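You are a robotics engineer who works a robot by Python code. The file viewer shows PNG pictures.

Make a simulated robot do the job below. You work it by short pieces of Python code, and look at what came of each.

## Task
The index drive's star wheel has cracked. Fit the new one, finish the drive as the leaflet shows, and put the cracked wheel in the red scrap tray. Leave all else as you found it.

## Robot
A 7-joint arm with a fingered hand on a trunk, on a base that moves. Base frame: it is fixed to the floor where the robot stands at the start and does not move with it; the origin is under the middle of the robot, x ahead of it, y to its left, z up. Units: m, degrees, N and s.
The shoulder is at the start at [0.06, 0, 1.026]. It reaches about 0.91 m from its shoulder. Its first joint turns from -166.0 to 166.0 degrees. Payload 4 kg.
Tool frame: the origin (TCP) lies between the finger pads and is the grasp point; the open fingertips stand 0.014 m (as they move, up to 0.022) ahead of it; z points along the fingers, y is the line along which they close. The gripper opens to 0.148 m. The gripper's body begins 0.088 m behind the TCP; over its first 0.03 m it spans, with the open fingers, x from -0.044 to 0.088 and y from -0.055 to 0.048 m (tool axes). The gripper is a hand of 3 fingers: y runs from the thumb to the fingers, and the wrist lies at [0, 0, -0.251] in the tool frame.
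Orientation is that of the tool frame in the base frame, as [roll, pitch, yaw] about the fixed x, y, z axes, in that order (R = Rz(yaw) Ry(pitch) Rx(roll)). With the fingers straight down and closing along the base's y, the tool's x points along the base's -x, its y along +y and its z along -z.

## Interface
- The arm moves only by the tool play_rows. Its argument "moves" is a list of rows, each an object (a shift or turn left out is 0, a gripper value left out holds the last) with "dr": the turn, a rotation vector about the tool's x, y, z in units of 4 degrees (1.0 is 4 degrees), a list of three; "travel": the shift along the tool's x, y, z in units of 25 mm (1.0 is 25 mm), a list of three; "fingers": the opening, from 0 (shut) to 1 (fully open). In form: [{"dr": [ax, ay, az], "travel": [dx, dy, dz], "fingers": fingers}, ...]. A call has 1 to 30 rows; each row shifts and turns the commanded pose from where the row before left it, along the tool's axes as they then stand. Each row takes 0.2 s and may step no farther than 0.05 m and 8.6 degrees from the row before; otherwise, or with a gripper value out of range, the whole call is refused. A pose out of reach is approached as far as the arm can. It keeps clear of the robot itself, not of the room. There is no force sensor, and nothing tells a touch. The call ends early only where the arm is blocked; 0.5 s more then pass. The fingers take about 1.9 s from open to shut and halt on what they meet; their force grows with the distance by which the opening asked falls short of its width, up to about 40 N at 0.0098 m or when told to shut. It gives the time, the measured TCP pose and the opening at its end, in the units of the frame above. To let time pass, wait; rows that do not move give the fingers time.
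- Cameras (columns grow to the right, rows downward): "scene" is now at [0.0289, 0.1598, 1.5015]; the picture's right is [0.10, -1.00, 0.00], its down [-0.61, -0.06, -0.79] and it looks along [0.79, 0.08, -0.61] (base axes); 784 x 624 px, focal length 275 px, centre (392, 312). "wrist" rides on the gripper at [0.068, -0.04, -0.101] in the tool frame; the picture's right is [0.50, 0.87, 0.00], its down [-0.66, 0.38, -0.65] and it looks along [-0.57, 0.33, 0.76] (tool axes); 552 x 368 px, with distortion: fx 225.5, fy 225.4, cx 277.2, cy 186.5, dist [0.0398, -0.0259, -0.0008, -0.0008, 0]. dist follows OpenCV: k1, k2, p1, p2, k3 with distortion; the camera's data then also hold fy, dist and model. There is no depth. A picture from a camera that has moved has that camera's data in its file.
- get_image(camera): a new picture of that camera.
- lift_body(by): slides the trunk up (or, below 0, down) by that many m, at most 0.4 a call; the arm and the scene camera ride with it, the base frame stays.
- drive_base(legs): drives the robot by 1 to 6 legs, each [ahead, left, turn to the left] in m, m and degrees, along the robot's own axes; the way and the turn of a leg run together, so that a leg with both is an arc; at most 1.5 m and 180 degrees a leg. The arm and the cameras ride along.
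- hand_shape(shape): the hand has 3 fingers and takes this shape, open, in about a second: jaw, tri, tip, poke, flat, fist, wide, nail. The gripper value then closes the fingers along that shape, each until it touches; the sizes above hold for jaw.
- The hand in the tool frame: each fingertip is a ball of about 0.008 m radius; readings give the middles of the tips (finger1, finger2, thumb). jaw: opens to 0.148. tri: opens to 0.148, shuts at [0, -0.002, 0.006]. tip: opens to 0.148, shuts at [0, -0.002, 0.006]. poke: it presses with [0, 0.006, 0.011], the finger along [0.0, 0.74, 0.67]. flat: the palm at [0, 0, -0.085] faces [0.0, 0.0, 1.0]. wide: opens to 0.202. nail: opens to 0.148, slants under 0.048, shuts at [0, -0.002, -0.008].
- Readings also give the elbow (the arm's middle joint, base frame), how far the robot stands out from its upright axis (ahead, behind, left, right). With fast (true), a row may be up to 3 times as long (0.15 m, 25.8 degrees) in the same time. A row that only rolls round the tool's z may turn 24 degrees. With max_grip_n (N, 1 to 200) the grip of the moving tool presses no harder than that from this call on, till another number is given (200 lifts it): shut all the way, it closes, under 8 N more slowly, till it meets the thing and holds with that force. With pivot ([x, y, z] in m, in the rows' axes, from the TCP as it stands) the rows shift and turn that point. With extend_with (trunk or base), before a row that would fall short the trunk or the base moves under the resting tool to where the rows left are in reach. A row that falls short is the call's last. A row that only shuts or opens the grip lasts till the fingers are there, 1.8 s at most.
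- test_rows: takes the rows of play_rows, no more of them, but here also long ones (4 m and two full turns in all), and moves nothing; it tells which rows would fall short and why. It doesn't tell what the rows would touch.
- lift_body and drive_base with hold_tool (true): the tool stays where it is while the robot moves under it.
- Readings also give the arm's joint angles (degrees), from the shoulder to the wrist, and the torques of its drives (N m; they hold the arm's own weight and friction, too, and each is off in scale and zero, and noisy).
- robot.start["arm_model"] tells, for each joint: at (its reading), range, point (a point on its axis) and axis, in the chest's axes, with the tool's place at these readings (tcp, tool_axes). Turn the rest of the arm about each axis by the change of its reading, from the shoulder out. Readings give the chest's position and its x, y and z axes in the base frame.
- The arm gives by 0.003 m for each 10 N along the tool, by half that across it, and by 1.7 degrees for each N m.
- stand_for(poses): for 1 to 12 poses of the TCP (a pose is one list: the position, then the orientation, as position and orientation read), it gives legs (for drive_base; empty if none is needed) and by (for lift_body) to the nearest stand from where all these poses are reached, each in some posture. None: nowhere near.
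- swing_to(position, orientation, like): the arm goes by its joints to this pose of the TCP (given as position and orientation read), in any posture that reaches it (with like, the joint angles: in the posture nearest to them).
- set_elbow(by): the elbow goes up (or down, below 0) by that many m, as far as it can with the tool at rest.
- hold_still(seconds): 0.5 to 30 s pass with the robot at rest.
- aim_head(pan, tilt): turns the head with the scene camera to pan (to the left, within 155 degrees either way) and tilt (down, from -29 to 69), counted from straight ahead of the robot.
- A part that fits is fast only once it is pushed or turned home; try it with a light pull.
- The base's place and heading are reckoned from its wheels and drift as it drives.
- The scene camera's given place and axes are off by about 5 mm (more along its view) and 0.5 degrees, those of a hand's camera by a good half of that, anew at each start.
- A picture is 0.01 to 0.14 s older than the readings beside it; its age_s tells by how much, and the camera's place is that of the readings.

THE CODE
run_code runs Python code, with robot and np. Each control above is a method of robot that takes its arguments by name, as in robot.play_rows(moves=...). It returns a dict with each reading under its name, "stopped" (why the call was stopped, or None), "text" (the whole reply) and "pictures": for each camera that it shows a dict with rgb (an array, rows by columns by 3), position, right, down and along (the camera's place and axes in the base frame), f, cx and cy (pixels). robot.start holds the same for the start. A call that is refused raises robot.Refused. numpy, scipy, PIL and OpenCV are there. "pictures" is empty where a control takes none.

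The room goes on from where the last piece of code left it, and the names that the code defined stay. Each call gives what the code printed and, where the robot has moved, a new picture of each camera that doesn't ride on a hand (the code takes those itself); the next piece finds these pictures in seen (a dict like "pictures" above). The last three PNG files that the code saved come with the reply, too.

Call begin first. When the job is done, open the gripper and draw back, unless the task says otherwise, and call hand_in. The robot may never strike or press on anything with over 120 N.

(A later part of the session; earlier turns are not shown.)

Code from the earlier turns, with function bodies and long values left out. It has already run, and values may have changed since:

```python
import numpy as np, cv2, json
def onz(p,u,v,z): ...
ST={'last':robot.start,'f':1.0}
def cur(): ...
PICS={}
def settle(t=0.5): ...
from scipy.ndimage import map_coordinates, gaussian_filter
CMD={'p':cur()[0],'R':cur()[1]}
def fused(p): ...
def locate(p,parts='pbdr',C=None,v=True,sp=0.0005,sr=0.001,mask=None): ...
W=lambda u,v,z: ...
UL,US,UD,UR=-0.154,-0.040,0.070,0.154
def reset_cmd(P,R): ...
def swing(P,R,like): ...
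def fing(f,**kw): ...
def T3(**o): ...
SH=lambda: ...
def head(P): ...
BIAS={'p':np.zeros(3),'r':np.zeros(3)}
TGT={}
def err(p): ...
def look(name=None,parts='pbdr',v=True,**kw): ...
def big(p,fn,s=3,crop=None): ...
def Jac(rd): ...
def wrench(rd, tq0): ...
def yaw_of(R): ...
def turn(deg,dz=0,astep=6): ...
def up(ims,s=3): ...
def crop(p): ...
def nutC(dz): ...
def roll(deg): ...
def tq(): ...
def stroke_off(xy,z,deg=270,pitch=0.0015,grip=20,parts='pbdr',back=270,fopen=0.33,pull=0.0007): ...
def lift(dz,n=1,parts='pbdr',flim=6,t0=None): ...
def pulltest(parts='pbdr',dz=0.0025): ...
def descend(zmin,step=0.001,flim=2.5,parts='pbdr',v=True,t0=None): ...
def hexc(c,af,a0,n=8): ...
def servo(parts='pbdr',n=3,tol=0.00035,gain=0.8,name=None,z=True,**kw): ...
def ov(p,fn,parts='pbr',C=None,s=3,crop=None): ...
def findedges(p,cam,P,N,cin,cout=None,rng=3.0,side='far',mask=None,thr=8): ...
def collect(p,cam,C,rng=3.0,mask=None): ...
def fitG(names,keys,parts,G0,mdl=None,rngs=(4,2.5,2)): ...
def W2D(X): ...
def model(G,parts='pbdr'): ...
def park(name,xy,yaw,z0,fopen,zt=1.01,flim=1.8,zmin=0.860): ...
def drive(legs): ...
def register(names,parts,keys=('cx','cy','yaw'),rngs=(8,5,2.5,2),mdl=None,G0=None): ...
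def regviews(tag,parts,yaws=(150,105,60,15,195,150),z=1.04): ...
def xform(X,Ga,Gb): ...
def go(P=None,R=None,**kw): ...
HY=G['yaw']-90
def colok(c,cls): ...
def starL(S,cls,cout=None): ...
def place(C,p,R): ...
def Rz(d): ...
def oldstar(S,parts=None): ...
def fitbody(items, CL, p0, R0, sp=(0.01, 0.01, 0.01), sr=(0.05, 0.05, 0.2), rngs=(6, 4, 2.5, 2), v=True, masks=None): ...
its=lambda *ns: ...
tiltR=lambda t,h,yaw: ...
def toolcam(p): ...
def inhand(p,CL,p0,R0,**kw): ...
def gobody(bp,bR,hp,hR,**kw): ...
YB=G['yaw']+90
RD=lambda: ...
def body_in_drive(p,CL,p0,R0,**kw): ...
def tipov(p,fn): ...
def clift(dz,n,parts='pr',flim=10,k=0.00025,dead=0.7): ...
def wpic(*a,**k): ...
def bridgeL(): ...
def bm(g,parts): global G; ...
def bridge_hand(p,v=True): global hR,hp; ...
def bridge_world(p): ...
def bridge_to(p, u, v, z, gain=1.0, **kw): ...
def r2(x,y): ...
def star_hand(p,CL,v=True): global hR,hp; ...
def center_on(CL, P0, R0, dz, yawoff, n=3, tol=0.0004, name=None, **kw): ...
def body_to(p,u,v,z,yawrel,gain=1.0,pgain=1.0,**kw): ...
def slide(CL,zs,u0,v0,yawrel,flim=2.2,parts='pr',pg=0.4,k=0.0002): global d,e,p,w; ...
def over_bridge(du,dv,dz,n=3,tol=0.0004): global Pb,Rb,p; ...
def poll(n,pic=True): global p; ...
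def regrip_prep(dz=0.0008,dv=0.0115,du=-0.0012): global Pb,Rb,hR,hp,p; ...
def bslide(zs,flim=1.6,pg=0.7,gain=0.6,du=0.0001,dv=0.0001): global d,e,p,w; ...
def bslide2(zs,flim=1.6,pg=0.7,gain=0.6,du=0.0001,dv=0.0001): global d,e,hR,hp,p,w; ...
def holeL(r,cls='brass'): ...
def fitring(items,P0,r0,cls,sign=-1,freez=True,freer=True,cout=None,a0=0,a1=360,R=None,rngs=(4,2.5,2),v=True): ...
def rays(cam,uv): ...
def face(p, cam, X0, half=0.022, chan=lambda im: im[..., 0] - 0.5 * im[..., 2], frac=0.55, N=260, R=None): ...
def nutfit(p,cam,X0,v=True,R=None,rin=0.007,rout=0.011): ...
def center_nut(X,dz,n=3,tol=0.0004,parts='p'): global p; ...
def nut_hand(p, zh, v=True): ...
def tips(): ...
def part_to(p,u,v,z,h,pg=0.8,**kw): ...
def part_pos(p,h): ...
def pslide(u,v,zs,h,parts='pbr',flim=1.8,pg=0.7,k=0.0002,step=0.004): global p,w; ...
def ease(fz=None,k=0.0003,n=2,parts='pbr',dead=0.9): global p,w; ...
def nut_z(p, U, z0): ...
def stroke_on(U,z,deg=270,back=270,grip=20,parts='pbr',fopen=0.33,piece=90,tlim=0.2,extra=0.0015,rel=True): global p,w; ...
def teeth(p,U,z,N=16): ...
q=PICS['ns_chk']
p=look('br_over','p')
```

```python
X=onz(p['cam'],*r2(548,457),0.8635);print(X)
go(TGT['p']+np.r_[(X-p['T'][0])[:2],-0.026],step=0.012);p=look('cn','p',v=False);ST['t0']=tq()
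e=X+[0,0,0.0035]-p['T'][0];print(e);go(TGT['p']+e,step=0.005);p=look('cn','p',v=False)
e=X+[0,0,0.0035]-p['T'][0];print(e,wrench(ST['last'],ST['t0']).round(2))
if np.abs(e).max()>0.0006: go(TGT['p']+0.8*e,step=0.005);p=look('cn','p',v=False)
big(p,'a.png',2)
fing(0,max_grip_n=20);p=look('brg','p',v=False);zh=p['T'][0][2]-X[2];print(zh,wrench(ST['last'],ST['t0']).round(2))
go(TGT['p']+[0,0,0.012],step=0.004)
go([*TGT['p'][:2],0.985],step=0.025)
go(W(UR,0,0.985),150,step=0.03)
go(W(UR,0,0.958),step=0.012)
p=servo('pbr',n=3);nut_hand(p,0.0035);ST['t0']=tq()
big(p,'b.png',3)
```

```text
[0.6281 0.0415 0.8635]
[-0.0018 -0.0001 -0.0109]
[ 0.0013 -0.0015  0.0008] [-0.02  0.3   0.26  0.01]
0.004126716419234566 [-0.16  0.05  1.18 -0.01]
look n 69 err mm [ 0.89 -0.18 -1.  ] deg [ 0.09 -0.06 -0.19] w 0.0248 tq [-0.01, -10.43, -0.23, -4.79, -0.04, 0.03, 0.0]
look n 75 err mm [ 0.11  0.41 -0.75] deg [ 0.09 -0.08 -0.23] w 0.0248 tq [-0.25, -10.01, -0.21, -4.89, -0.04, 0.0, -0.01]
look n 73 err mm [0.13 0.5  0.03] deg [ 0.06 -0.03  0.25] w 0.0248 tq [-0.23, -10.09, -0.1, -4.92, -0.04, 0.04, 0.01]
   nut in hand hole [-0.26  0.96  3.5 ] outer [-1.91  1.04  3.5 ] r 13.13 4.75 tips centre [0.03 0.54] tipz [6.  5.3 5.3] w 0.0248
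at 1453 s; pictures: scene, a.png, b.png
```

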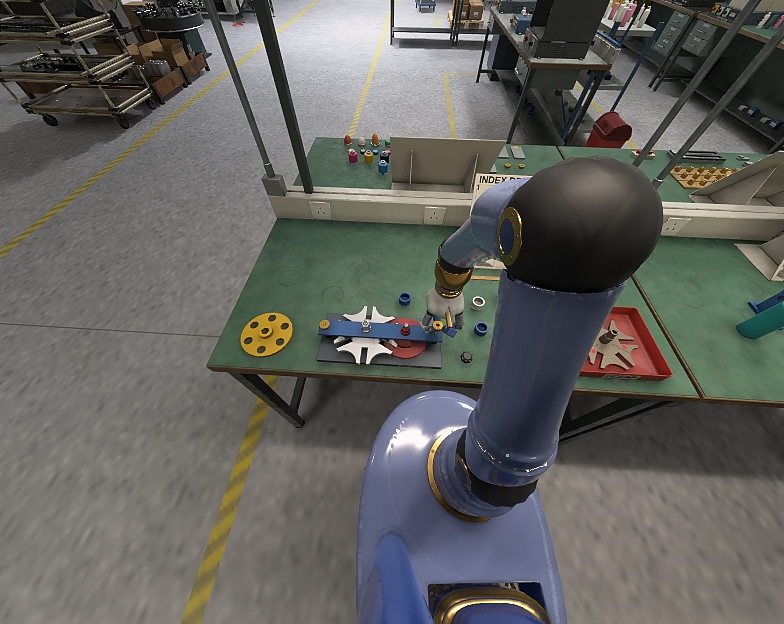

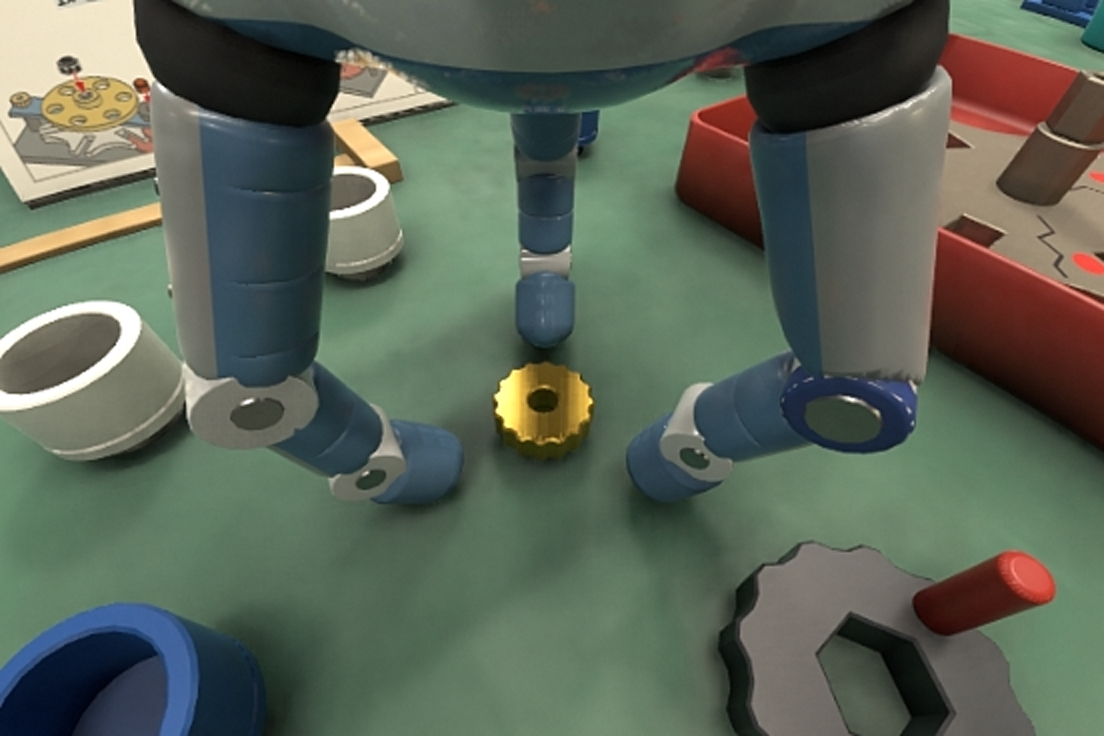

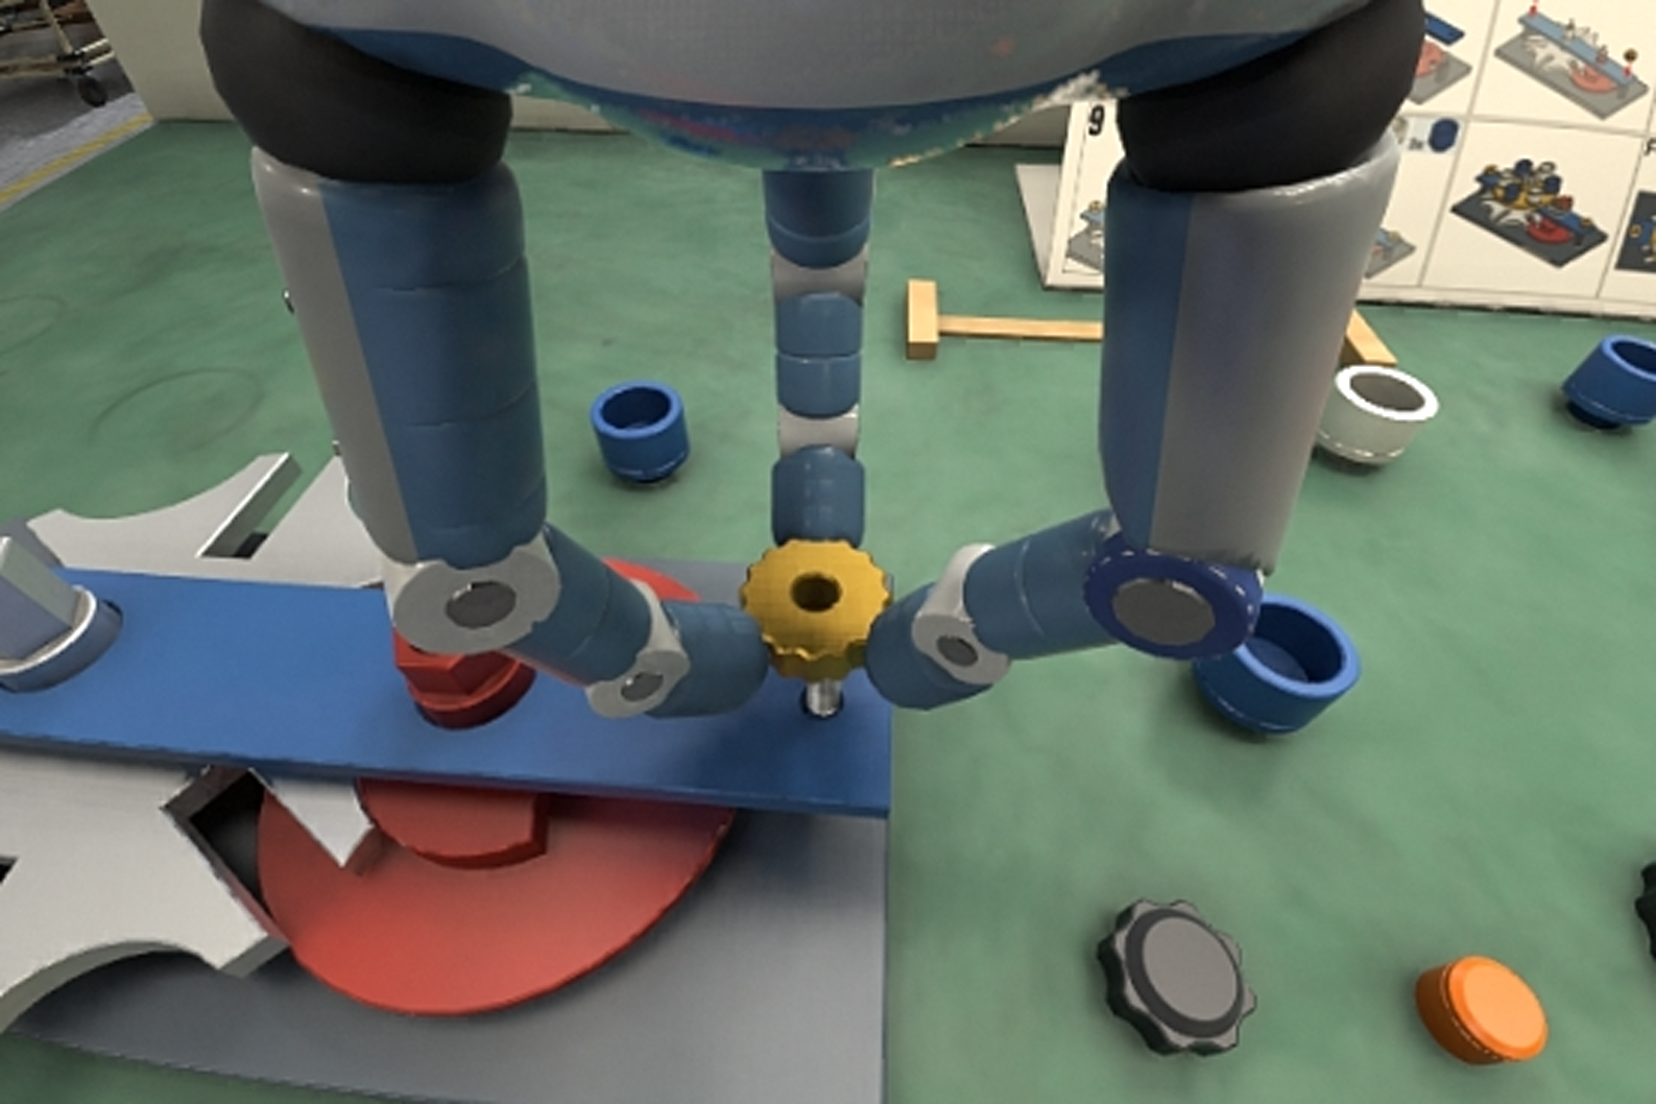

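```python
HN=np.array([0.0,0.0007,0.003])
ok=pslide(UR,0,[0.950,0.946,0.9438,0.9422,0.9405],HN,pg=0.6)
for z in [0.938,0.936,0.934,0.9328,0.932,0.931]:
    if not ok: break
    ok=pslide(UR,0,[z],HN,pg=0.0);ease(None,n=1)
print(part_pos(p,HN));big(p,'b.png',2)
```

```text
part uvz [0.1544 0.0003 0.95  ] F [-0.07 -0.17  0.54 -0.  ] w 0.0248 nobs 72
  part uvz [ 0.1529 -0.0002  0.9456] F [-0.02 -0.06  0.23 -0.01] w 0.0248 nobs 75
  part uvz [0.1537 0.0002 0.9435] F [-0.07 -0.11  0.41 -0.01] w 0.0248 nobs 76
  part uvz [0.1536 0.0001 0.9422] F [-0.13 -0.05  0.39  0.03] w 0.0248 nobs 81
  part uvz [0.154  0.0004 0.9406] F [-0.09 -0.27  0.59  0.  ] w 0.0248 nobs 77
  part uvz [0.154  0.0004 0.9381] F [-0.35 -0.24  1.05 -0.  ] w 0.0249 nobs 77
  part uvz [0.1538 0.0005 0.936 ] F [-0.28 -0.25  0.9   0.  ] w 0.0249 nobs 74
  part uvz [0.1537 0.0005 0.9347] F [-0.12  0.06  0.57 -0.  ] w 0.0249 nobs 82
  part uvz [0.1541 0.0006 0.9321] F [-0.16  0.99  0.76 -0.01] w 0.0249 nobs 83
   ease F [-0.22  1.09  1.02 -0.04]
  part uvz [0.154  0.0006 0.9321] F [-0.27  1.16  0.95 -0.01] w 0.0247 nobs 81
   ease F [-0.11 -2.26 -0.9  -0.02]
  part uvz [0.1543 0.0006 0.9318] F [ 0.02 -1.07 -2.94 -0.01] w 0.0247 nobs 82
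contact
   ease F [-0.33 -0.33 -1.4  -0.02]
[0.1543 0.0006 0.9319]
at 1468 s; pictures: scene, b.png
```

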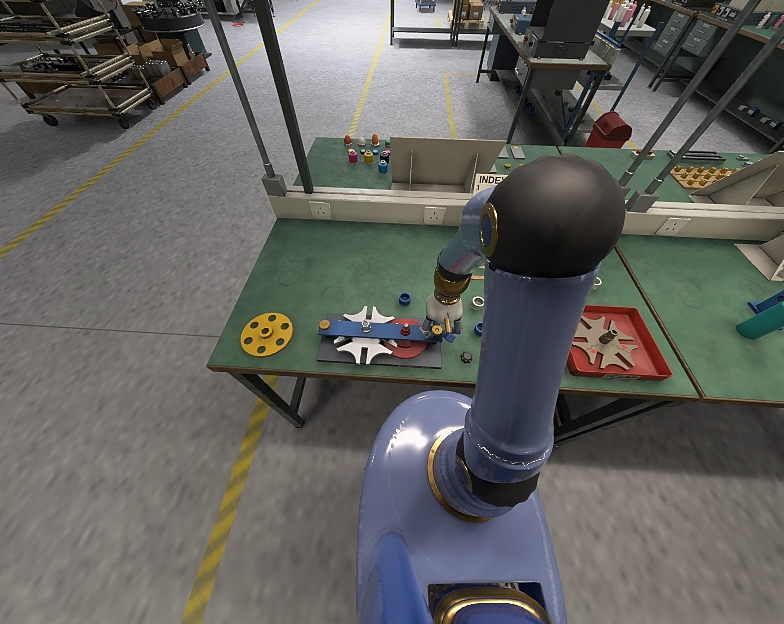

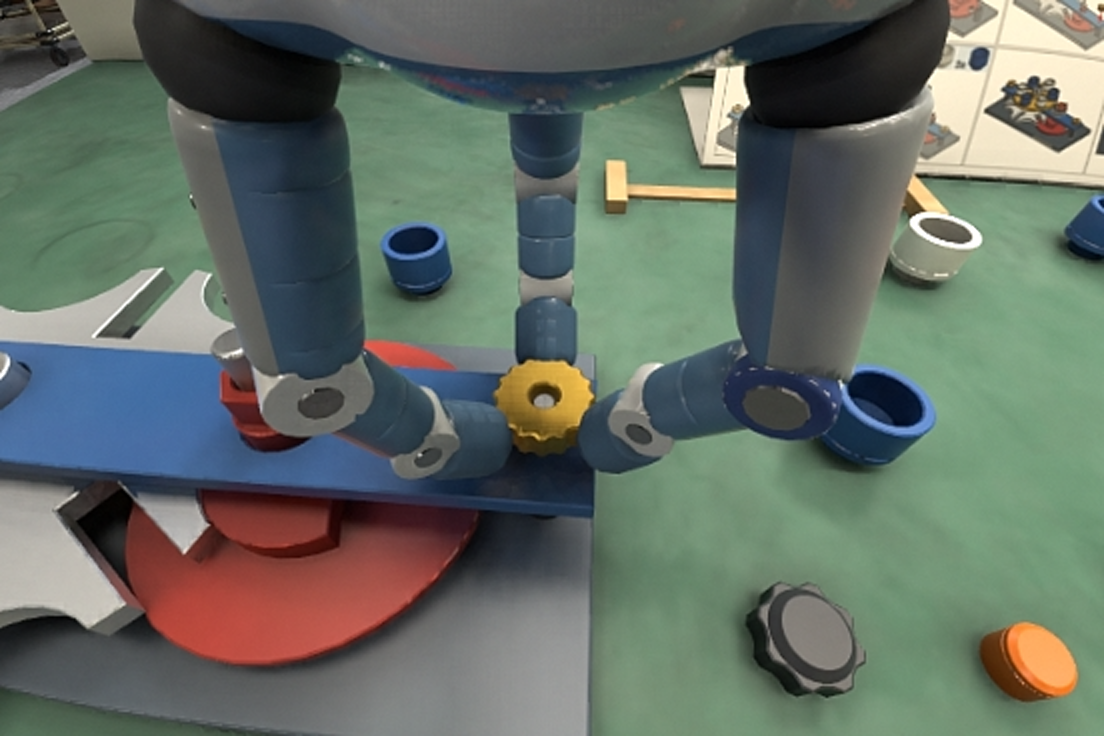

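```python
ease(-3,n=2)
for i in range(4):
    turn(-50,dz=-50/360*0.0015,astep=7);p=look('t','pbr',v=False);w=wrench(ST['last'],ST['t0'])
    print('yaw',round(yaw_of(TGT['R'])),'F',w.round(2),'t7',round(tq()[6]-ST['t0'][6],2),'TCP',W2D(p['T'][0]).round(4),'q7',ST['last']['joint angles'][6]);ease(-2.5,n=1)
P0=TGT['p'].copy()
for dz in (0.0015,0.003):
    go(P0+[0,0,dz],step=0.001);p=look('t','pbr',v=False);print(W2D(p['T'][0]).round(4),wrench(ST['last'],ST['t0']).round(2))
go(P0+[0,0,0.0007],step=0.001)
fing(0.33);p=look('t','pbr');print(nut_z(p,UR,0.931))
big(p,'b.png',2)
```

```text
ease F [-0.11  0.01 -3.37 -0.04]
yaw 100 F [ 0.17 -2.82 -4.77 -0.04] t7 0.01 TCP [ 0.1551 -0.0004  0.9348] q7 -19.8
   ease F [-0.84 -0.28 -1.49 -0.05]
yaw 50 F [-0.86 -1.44 -0.46 -0.08] t7 0.02 TCP [ 0.1548 -0.0003  0.9344] q7 24.6
   ease F [-0.75 -1.49 -1.19 -0.05]
yaw 0 F [-1.69 -1.07 -1.33 -0.07] t7 -0.03 TCP [ 0.1543 -0.0005  0.9339] q7 65.5
   ease F [-1.51  0.81 -0.26 -0.13]
yaw -50 F [-4.43 -1.3   1.   -0.15] t7 0.02 TCP [0.1543 0.0008 0.9345] q7 105.2
   ease F [-1.9  -0.85 -2.75 -0.15]
[0.1539 0.001  0.9342] [-1.6  -1.01  1.91 -0.18]
[0.1538 0.0011 0.9346] [-0.83 -0.41  5.28 -0.16]
look n 61 err mm [0.04 0.27 0.25] deg [0.12 0.04 0.35] w 0.0494 tq [-0.18, -9.75, -2.67, -4.04, -0.02, -0.04, 0.02]
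(np.float64(0.9367564950541266), np.float64(0.018356616697555832), array([-0.0025, -0.0034]))
at 1490 s; pictures: scene, b.png
```

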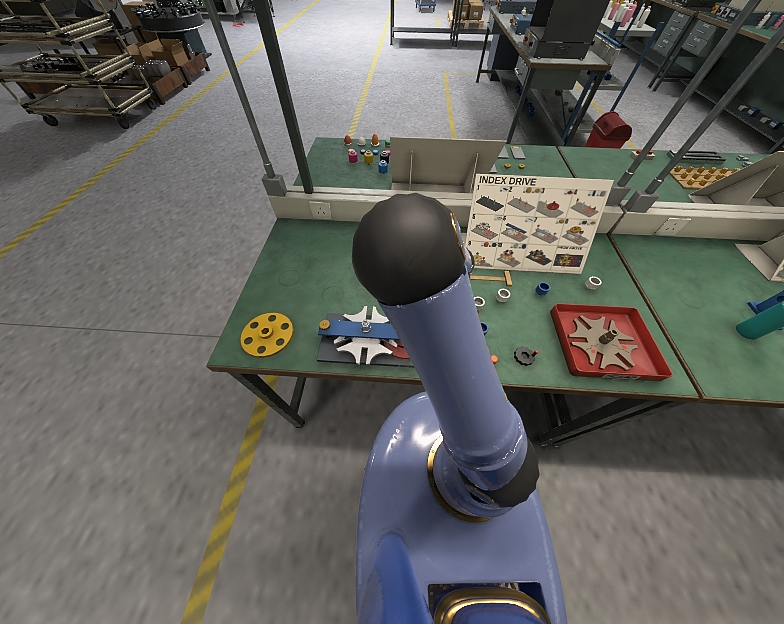

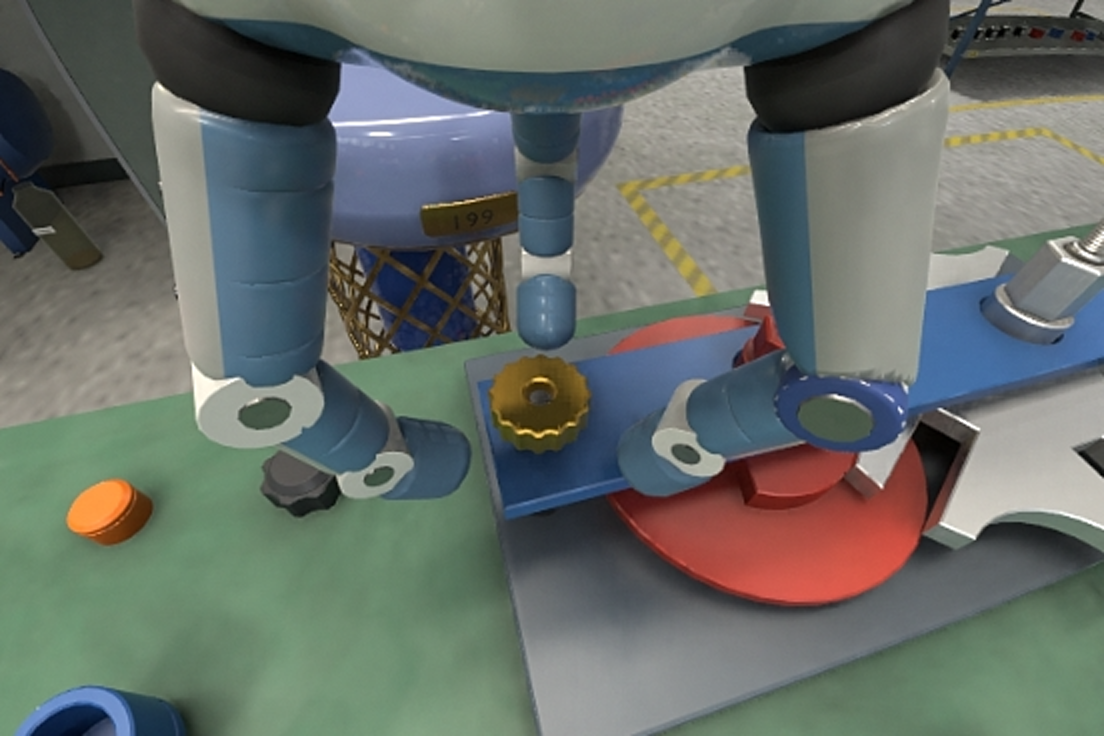

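```python
zt=0.9317;TOT=200
for k in range(6):
    hit,dn=stroke_on(UR,max(zt+0.0033,0.9310),piece=90 if TOT<950 else (45 if TOT<1200 else 22.5),extra=0.0008,tlim=0.25);TOT+=dn;zt-=dn/360*0.0015
    print(k,hit,'total',TOT,'zt',round(zt,4))
    if hit: break
big(p,'b.png',3)
```

```text
yaw 130 F [-1.1 -2.3  0.6] t7 -0.06 TCP [0.1539 0.0006 0.9342] q7 -45.8 w 0.026
   yaw 40 F [-2.4  1.  -1.7] t7 0.03 TCP [0.1551 0.0011 0.9334] q7 32.6 w 0.0265
   yaw -50 F [-0.3  3.  -0.9] t7 0.02 TCP [0.1554 0.0002 0.9332] q7 106.7 w 0.0264
0 False total 470 zt 0.9306
   yaw 130 F [-2.3 -2.8 -0.8] t7 0.02 TCP [0.1536 0.     0.9324] q7 -44.0 w 0.027
   yaw 40 F [-5.4 -1.5 -2.1] t7 0.04 TCP [0.1551 0.0007 0.9318] q7 33.8 w 0.0274
   ease F [-3.5   0.03 -3.45 -0.11]
   yaw -50 F [-0.6  3.  -0.7] t7 0.0 TCP [0.1556 0.0004 0.9315] q7 106.9 w 0.0271
1 False total 740 zt 0.9294
   yaw 130 F [-0.4 -3.6 -0.2] t7 -0.03 TCP [ 0.1544 -0.      0.9312] q7 -44.3 w 0.0236
   ease F [-0.24 -0.61 -0.23 -0.01]
   yaw 40 F [-2.1  1.1 -3. ] t7 -0.03 TCP [0.1545 0.0006 0.9306] q7 33.3 w 0.0233
   yaw -50 F [-2.5  3.6 -0.9] t7 -0.03 TCP [0.1552 0.0006 0.9304] q7 107.0 w 0.0233
   ease F [-0.97  1.84 -0.88 -0.1 ]
2 False total 1010 zt 0.9283
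   yaw 175 F [-0.2 -0.9  0.3] t7 -0.02 TCP [0.1534 0.0003 0.9303] q7 -83.7 w 0.027
   yaw 130 F [-3.4 -3.1 -0.9] t7 0.01 TCP [0.1536 0.0008 0.9301] q7 -43.2 w 0.027
   ease F [-1.   -0.69 -0.03 -0.04]
   yaw 85 F [-3.2  2.2  0.1] t7 0.03 TCP [0.154  0.0011 0.9302] q7 -5.0 w 0.0268
   ease F [-1.19  0.23  0.08 -0.05]
   yaw 40 F [ 0.2  2.  -2.6] t7 0.01 TCP [0.1553 0.0015 0.9291] q7 33.9 w 0.0268
   yaw -5 F [ 0.2  3.6 -2.6] t7 0.03 TCP [0.1554 0.0004 0.9283] q7 72.1 w 0.0264
   ease F [-0.13  1.96 -3.08 -0.12]
   yaw -50 F [ 2.1  0.6 -1.3] t7 0.05 TCP [0.156  0.0006 0.929 ] q7 107.6 w 0.0265
3 False total 1280 zt 0.9272
   yaw -162 F [-2.3 -3.5  3.6] t7 0.06 TCP [ 0.151  -0.0052  0.9301] q7 -102.6 w 0.0277
   ease F [ 0.2  -1.64  2.76 -0.02]
   yaw 175 F [-2.  -6.6  1.9] t7 0.09 TCP [ 0.1493 -0.0037  0.9301] q7 -82.4 w 0.0278
   ease F [-1.79 -4.03  3.69 -0.09]
   yaw 153 F [-6.4 -5.7  3.8] t7 0.12 TCP [ 0.1479 -0.0019  0.9304] q7 -62.3 w 0.0278
   ease F [-2.26 -2.79  3.3  -0.05]
   yaw 130 F [-8.9 -3.4  0.8] t7 0.08 TCP [0.1477 0.0004 0.9301] q7 -42.1 w 0.0279
   ease F [-5.18 -1.38  1.29 -0.09]
   yaw 108 F [-10.2   2.2   0.7] t7 0.11 TCP [0.1479 0.0024 0.9302] q7 -21.3 w 0.0277
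   ease F [-7.81  0.37  1.19 -0.11]
   yaw 85 F [-11.9   5.6   1.4] t7 0.15 TCP [0.1499 0.0044 0.9298] q7 -3.7 w 0.0272
   ease F [-9.12  2.64  1.38 -0.14]
   yaw 63 F [-9.4  7.4  1.6] t7 0.11 TCP [0.1523 0.0053 0.9295] q7 14.9 w 0.0269
   ease F [-6.71  4.69  0.81 -0.11]
   yaw 40 F [-5.9  7.4  0.9] t7 0.1 TCP [0.1545 0.0058 0.9291] q7 34.9 w 0.0273
   ease F [-3.73  4.08 -1.03 -0.11]
   yaw 18 F [-1.2 10.3 -0.6] t7 0.16 TCP [0.1565 0.0054 0.9283] q7 53.4 w 0.0268
   ease F [-1.63  7.28 -0.32 -0.19]
   yaw -5 F [ 1.8 10.2 -0.4] t7 0.2 TCP [0.1581 0.0042 0.9282] q7 71.6 w 0.0266
   ease F [ 0.7   7.29 -0.13 -0.27]
   yaw -27 F [3.5 9.5 0.4] t7 0.26 TCP [0.1589 0.0028 0.9286] q7 89.4 w 0.027
4 True total 1527.5 zt 0.9262
at 1609 s; pictures: scene, b.png
```

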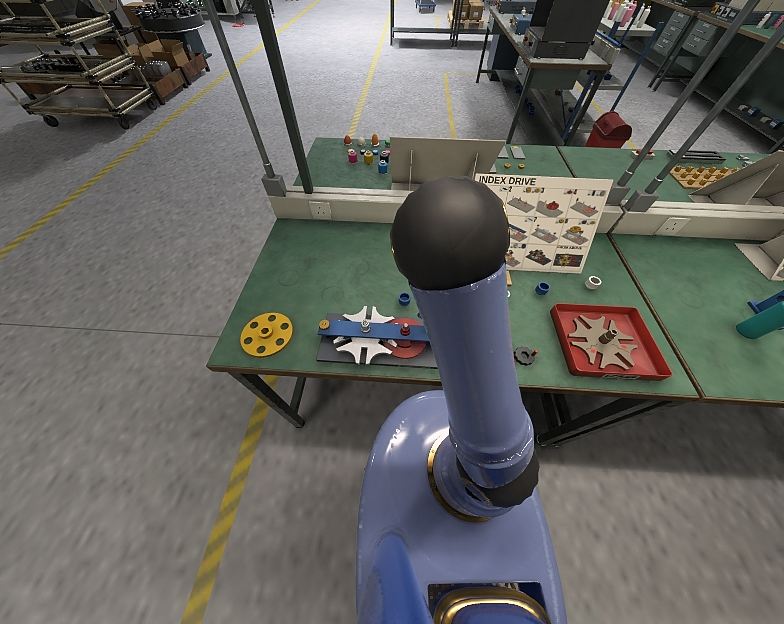

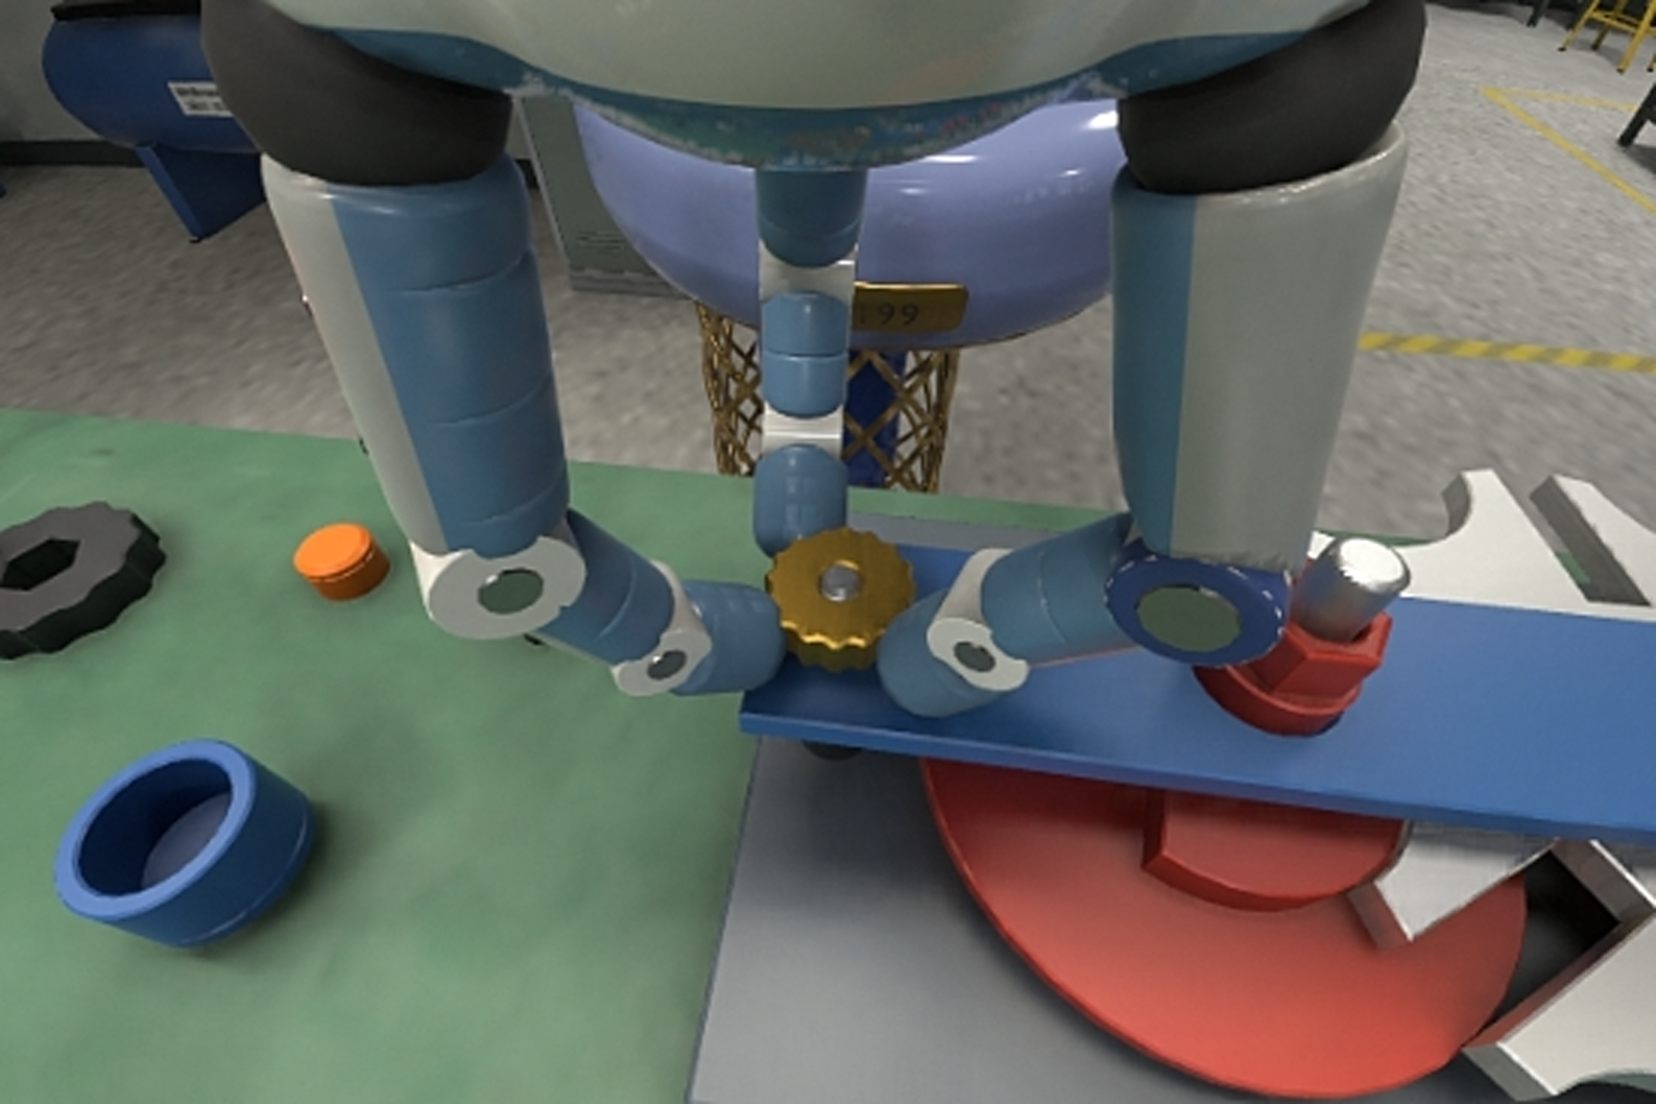

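```python
fing(0.33);p=look('t','pbr');print(BIAS)
roll(150);go(W(UR,0,0.9305));p=servo('pbr',n=4,tol=0.0005);ST['t0']=tq();print(teeth(p,UR,0.927));big(p,'a.png',2)
fing(0,max_grip_n=20);p=look('so','pbr',v=False);print(W2D(p['T'][0]).round(4),wrench(ST['last'],ST['t0']).round(2))
for i in range(10):
    turn(-9,astep=4.5);p=look('so','pbr',v=False);t7=tq()[6]-ST['t0'][6];w=wrench(ST['last'],ST['t0']);print(round(yaw_of(TGT['R'])),round(t7,2),teeth(p,UR,0.927),w.round(2),W2D(p['T'][0]).round(4))
    if t7>0.31 or np.abs(w[:2]).max()>7: break
big(p,'b.png',2)
```

```text
look n 80 err mm [-6.12  1.56 -1.51] deg [0.27 0.02 0.24] w 0.0507 tq [-0.31, -9.59, -2.05, -4.12, 0.01, -0.05, 0.02]
{'p': array([ 0.006 ,  0.0002, -0.009 ]), 'r': array([ 0.    , -0.0026,  0.0021])}
look n 60 err mm [-5.92  1.1  -0.83] deg [ 0.29 -0.01  0.2 ] w 0.0486 tq [-0.18, -9.97, -0.22, -4.43, -0.02, 0.01, -0.01]
look n 59 err mm [-1.23  0.73 -0.18] deg [ 0.35 -0.07  0.25] w 0.0486 tq [-0.2, -10.55, -0.23, -4.17, -0.06, 0.01, -0.02]
look n 58 err mm [ 0.44 -0.33 -1.38] deg [-0.21 -0.08  0.24] w 0.0486 tq [-0.17, -10.83, -0.07, -4.15, -0.01, 0.04, 0.0]
look n 57 err mm [-0.24 -0.05  0.58] deg [-0.16 -0.1   0.2 ] w 0.0486 tq [-0.23, -10.55, -0.18, -4.29, -0.03, 0.0, 0.0]
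(np.float64(10.4), [2440, 789, 2576, 761, 2270, 1502])
[ 0.154  -0.0002  0.9306] [-0.14 -0.61  1.19 -0.04]
114 0.17 (np.float64(9.4), [912, 610, 1584, 1071, 1390, 1197]) [-0.23  4.13  2.91 -0.17] [ 0.1545 -0.0002  0.9307]
105 0.26 (np.float64(-10.1), [689, 1405, 7751, 1401, 1262, 372]) [-0.51  2.98  2.62 -0.25] [ 0.1546 -0.0005  0.9304]
96 0.29 (np.float64(2.2), [369, 1570, 7334, 1654, 570, 840]) [-0.84  2.7   1.98 -0.31] [ 0.1544 -0.0005  0.9302]
87 0.28 (np.float64(-5.4), [1720, 2050, 10304, 1618, 373, 496]) [-1.94  2.71  2.5  -0.29] [0.1548 0.0001 0.9303]
78 0.23 (np.float64(-5.6), [1561, 2743, 8262, 1530, 2771, 879]) [-3.6   2.62  2.65 -0.23] [0.1544 0.0005 0.9304]
69 0.34 (np.float64(-5.6), [1884, 1429, 7649, 1676, 1758, 1148]) [-4.91  0.66  3.07 -0.36] [0.1542 0.0007 0.9305]
at 1628 s; pictures: scene, a.png, b.png
```

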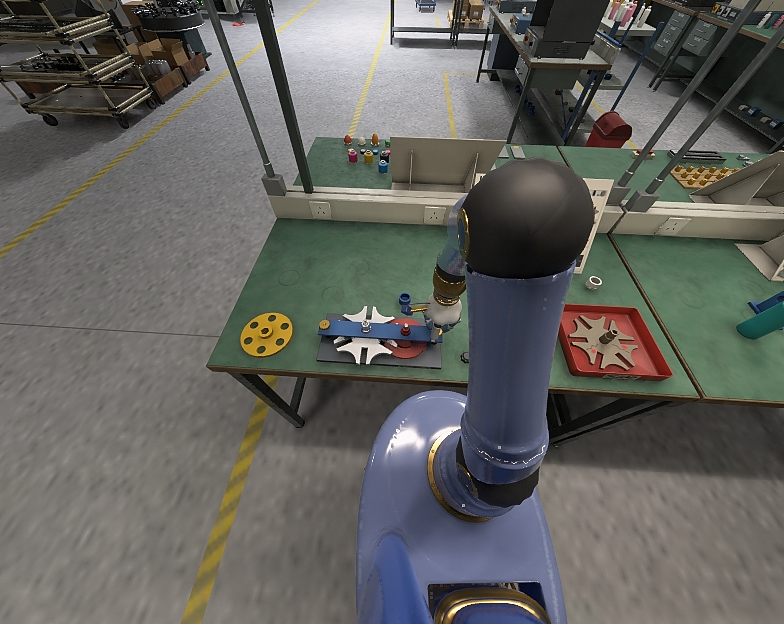

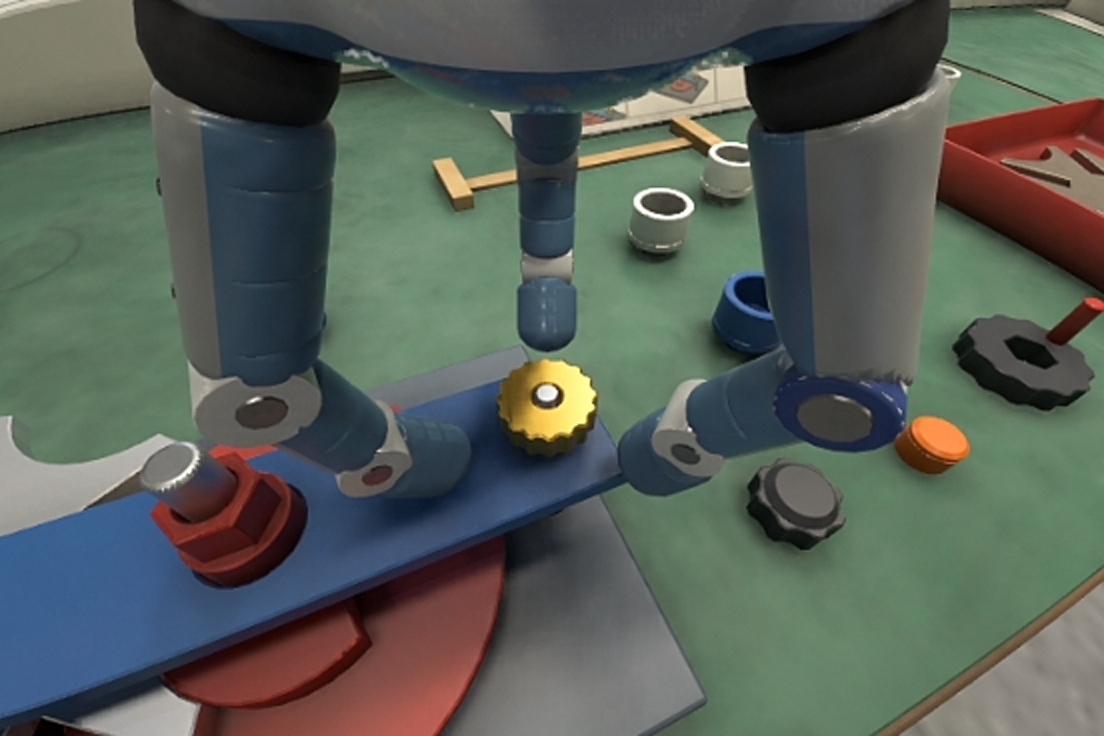

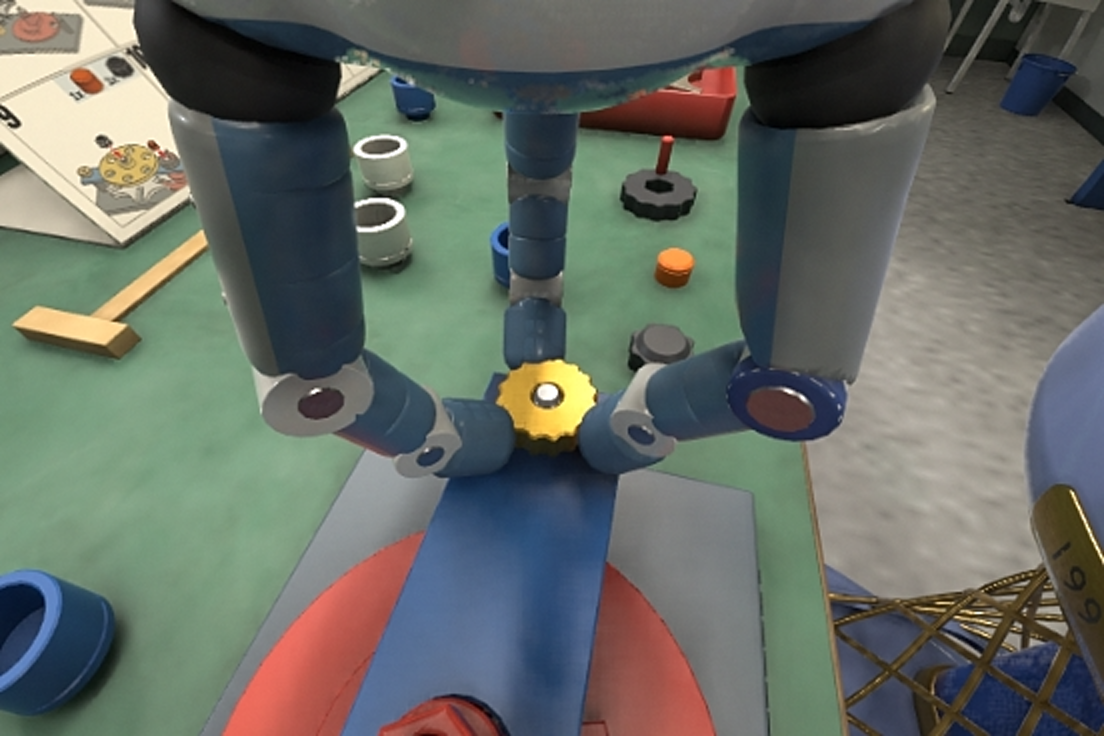

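```python
fing(0.33);p=look('t','pbr');print(teeth(p,UR,0.927),nut_z(p,UR,0.927))
go(W(UR,0,0.985),step=0.015);fing(0.6)
go(W(UD,0,0.975),HY+225,step=0.025,astep=8);p=servo('pbr',n=3,name='drvhex');big(p,'a.png',3);print(BIAS,CMD['p'],cur()[0])
go(W(UD,0,1.0))
go([0.5335,0.0347,1.0],step=0.04);go([0.5335,0.0347,0.925],step=0.025);p=look('knob1','p');big(p,'b.png',3)
```

```text
look n 110 err mm [-0.59 -0.04  0.64] deg [-0.03  0.24  0.24] w 0.0484 tq [-0.19, -10.54, -0.82, -4.29, -0.03, 0.03, 0.01]
(np.float64(-6.3), [523, 1534, 8856, 2574, 671, 698]) (np.float64(0.9283742099682464), np.float64(0.013858079932955222), array([0., 0.]))
look n 119 err mm [-1.5  -1.16  0.35] deg [-0.15  0.21  0.1 ] w 0.0882 tq [0.01, -10.76, -0.24, -4.94, -0.02, 0.02, 0.02]
look n 121 err mm [-0.53 -0.06  0.18] deg [-0.15  0.22  0.06] w 0.0882 tq [-0.25, -10.63, -0.14, -5.06, -0.02, 0.04, 0.01]
look n 118 err mm [ 0.26  0.81 -0.02] deg [-0.18  0.23  0.09] w 0.0882 tq [-0.36, -10.45, -0.14, -5.13, -0.04, 0.04, 0.0]
{'p': array([-0.001 ,  0.0004, -0.0105]), 'r': array([ 0.0009, -0.0006,  0.0079])} [0.5847 0.3747 0.9855] [0.5831 0.3767 0.9748]
look n 0 err mm [3.41 2.26 0.56] deg [-0.07 -0.01 -0.06] w 0.0883 tq [-0.11, -12.31, -1.14, -4.43, -0.03, 0.03, -0.02]
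at 1641 s; pictures: scene, a.png, b.png
```

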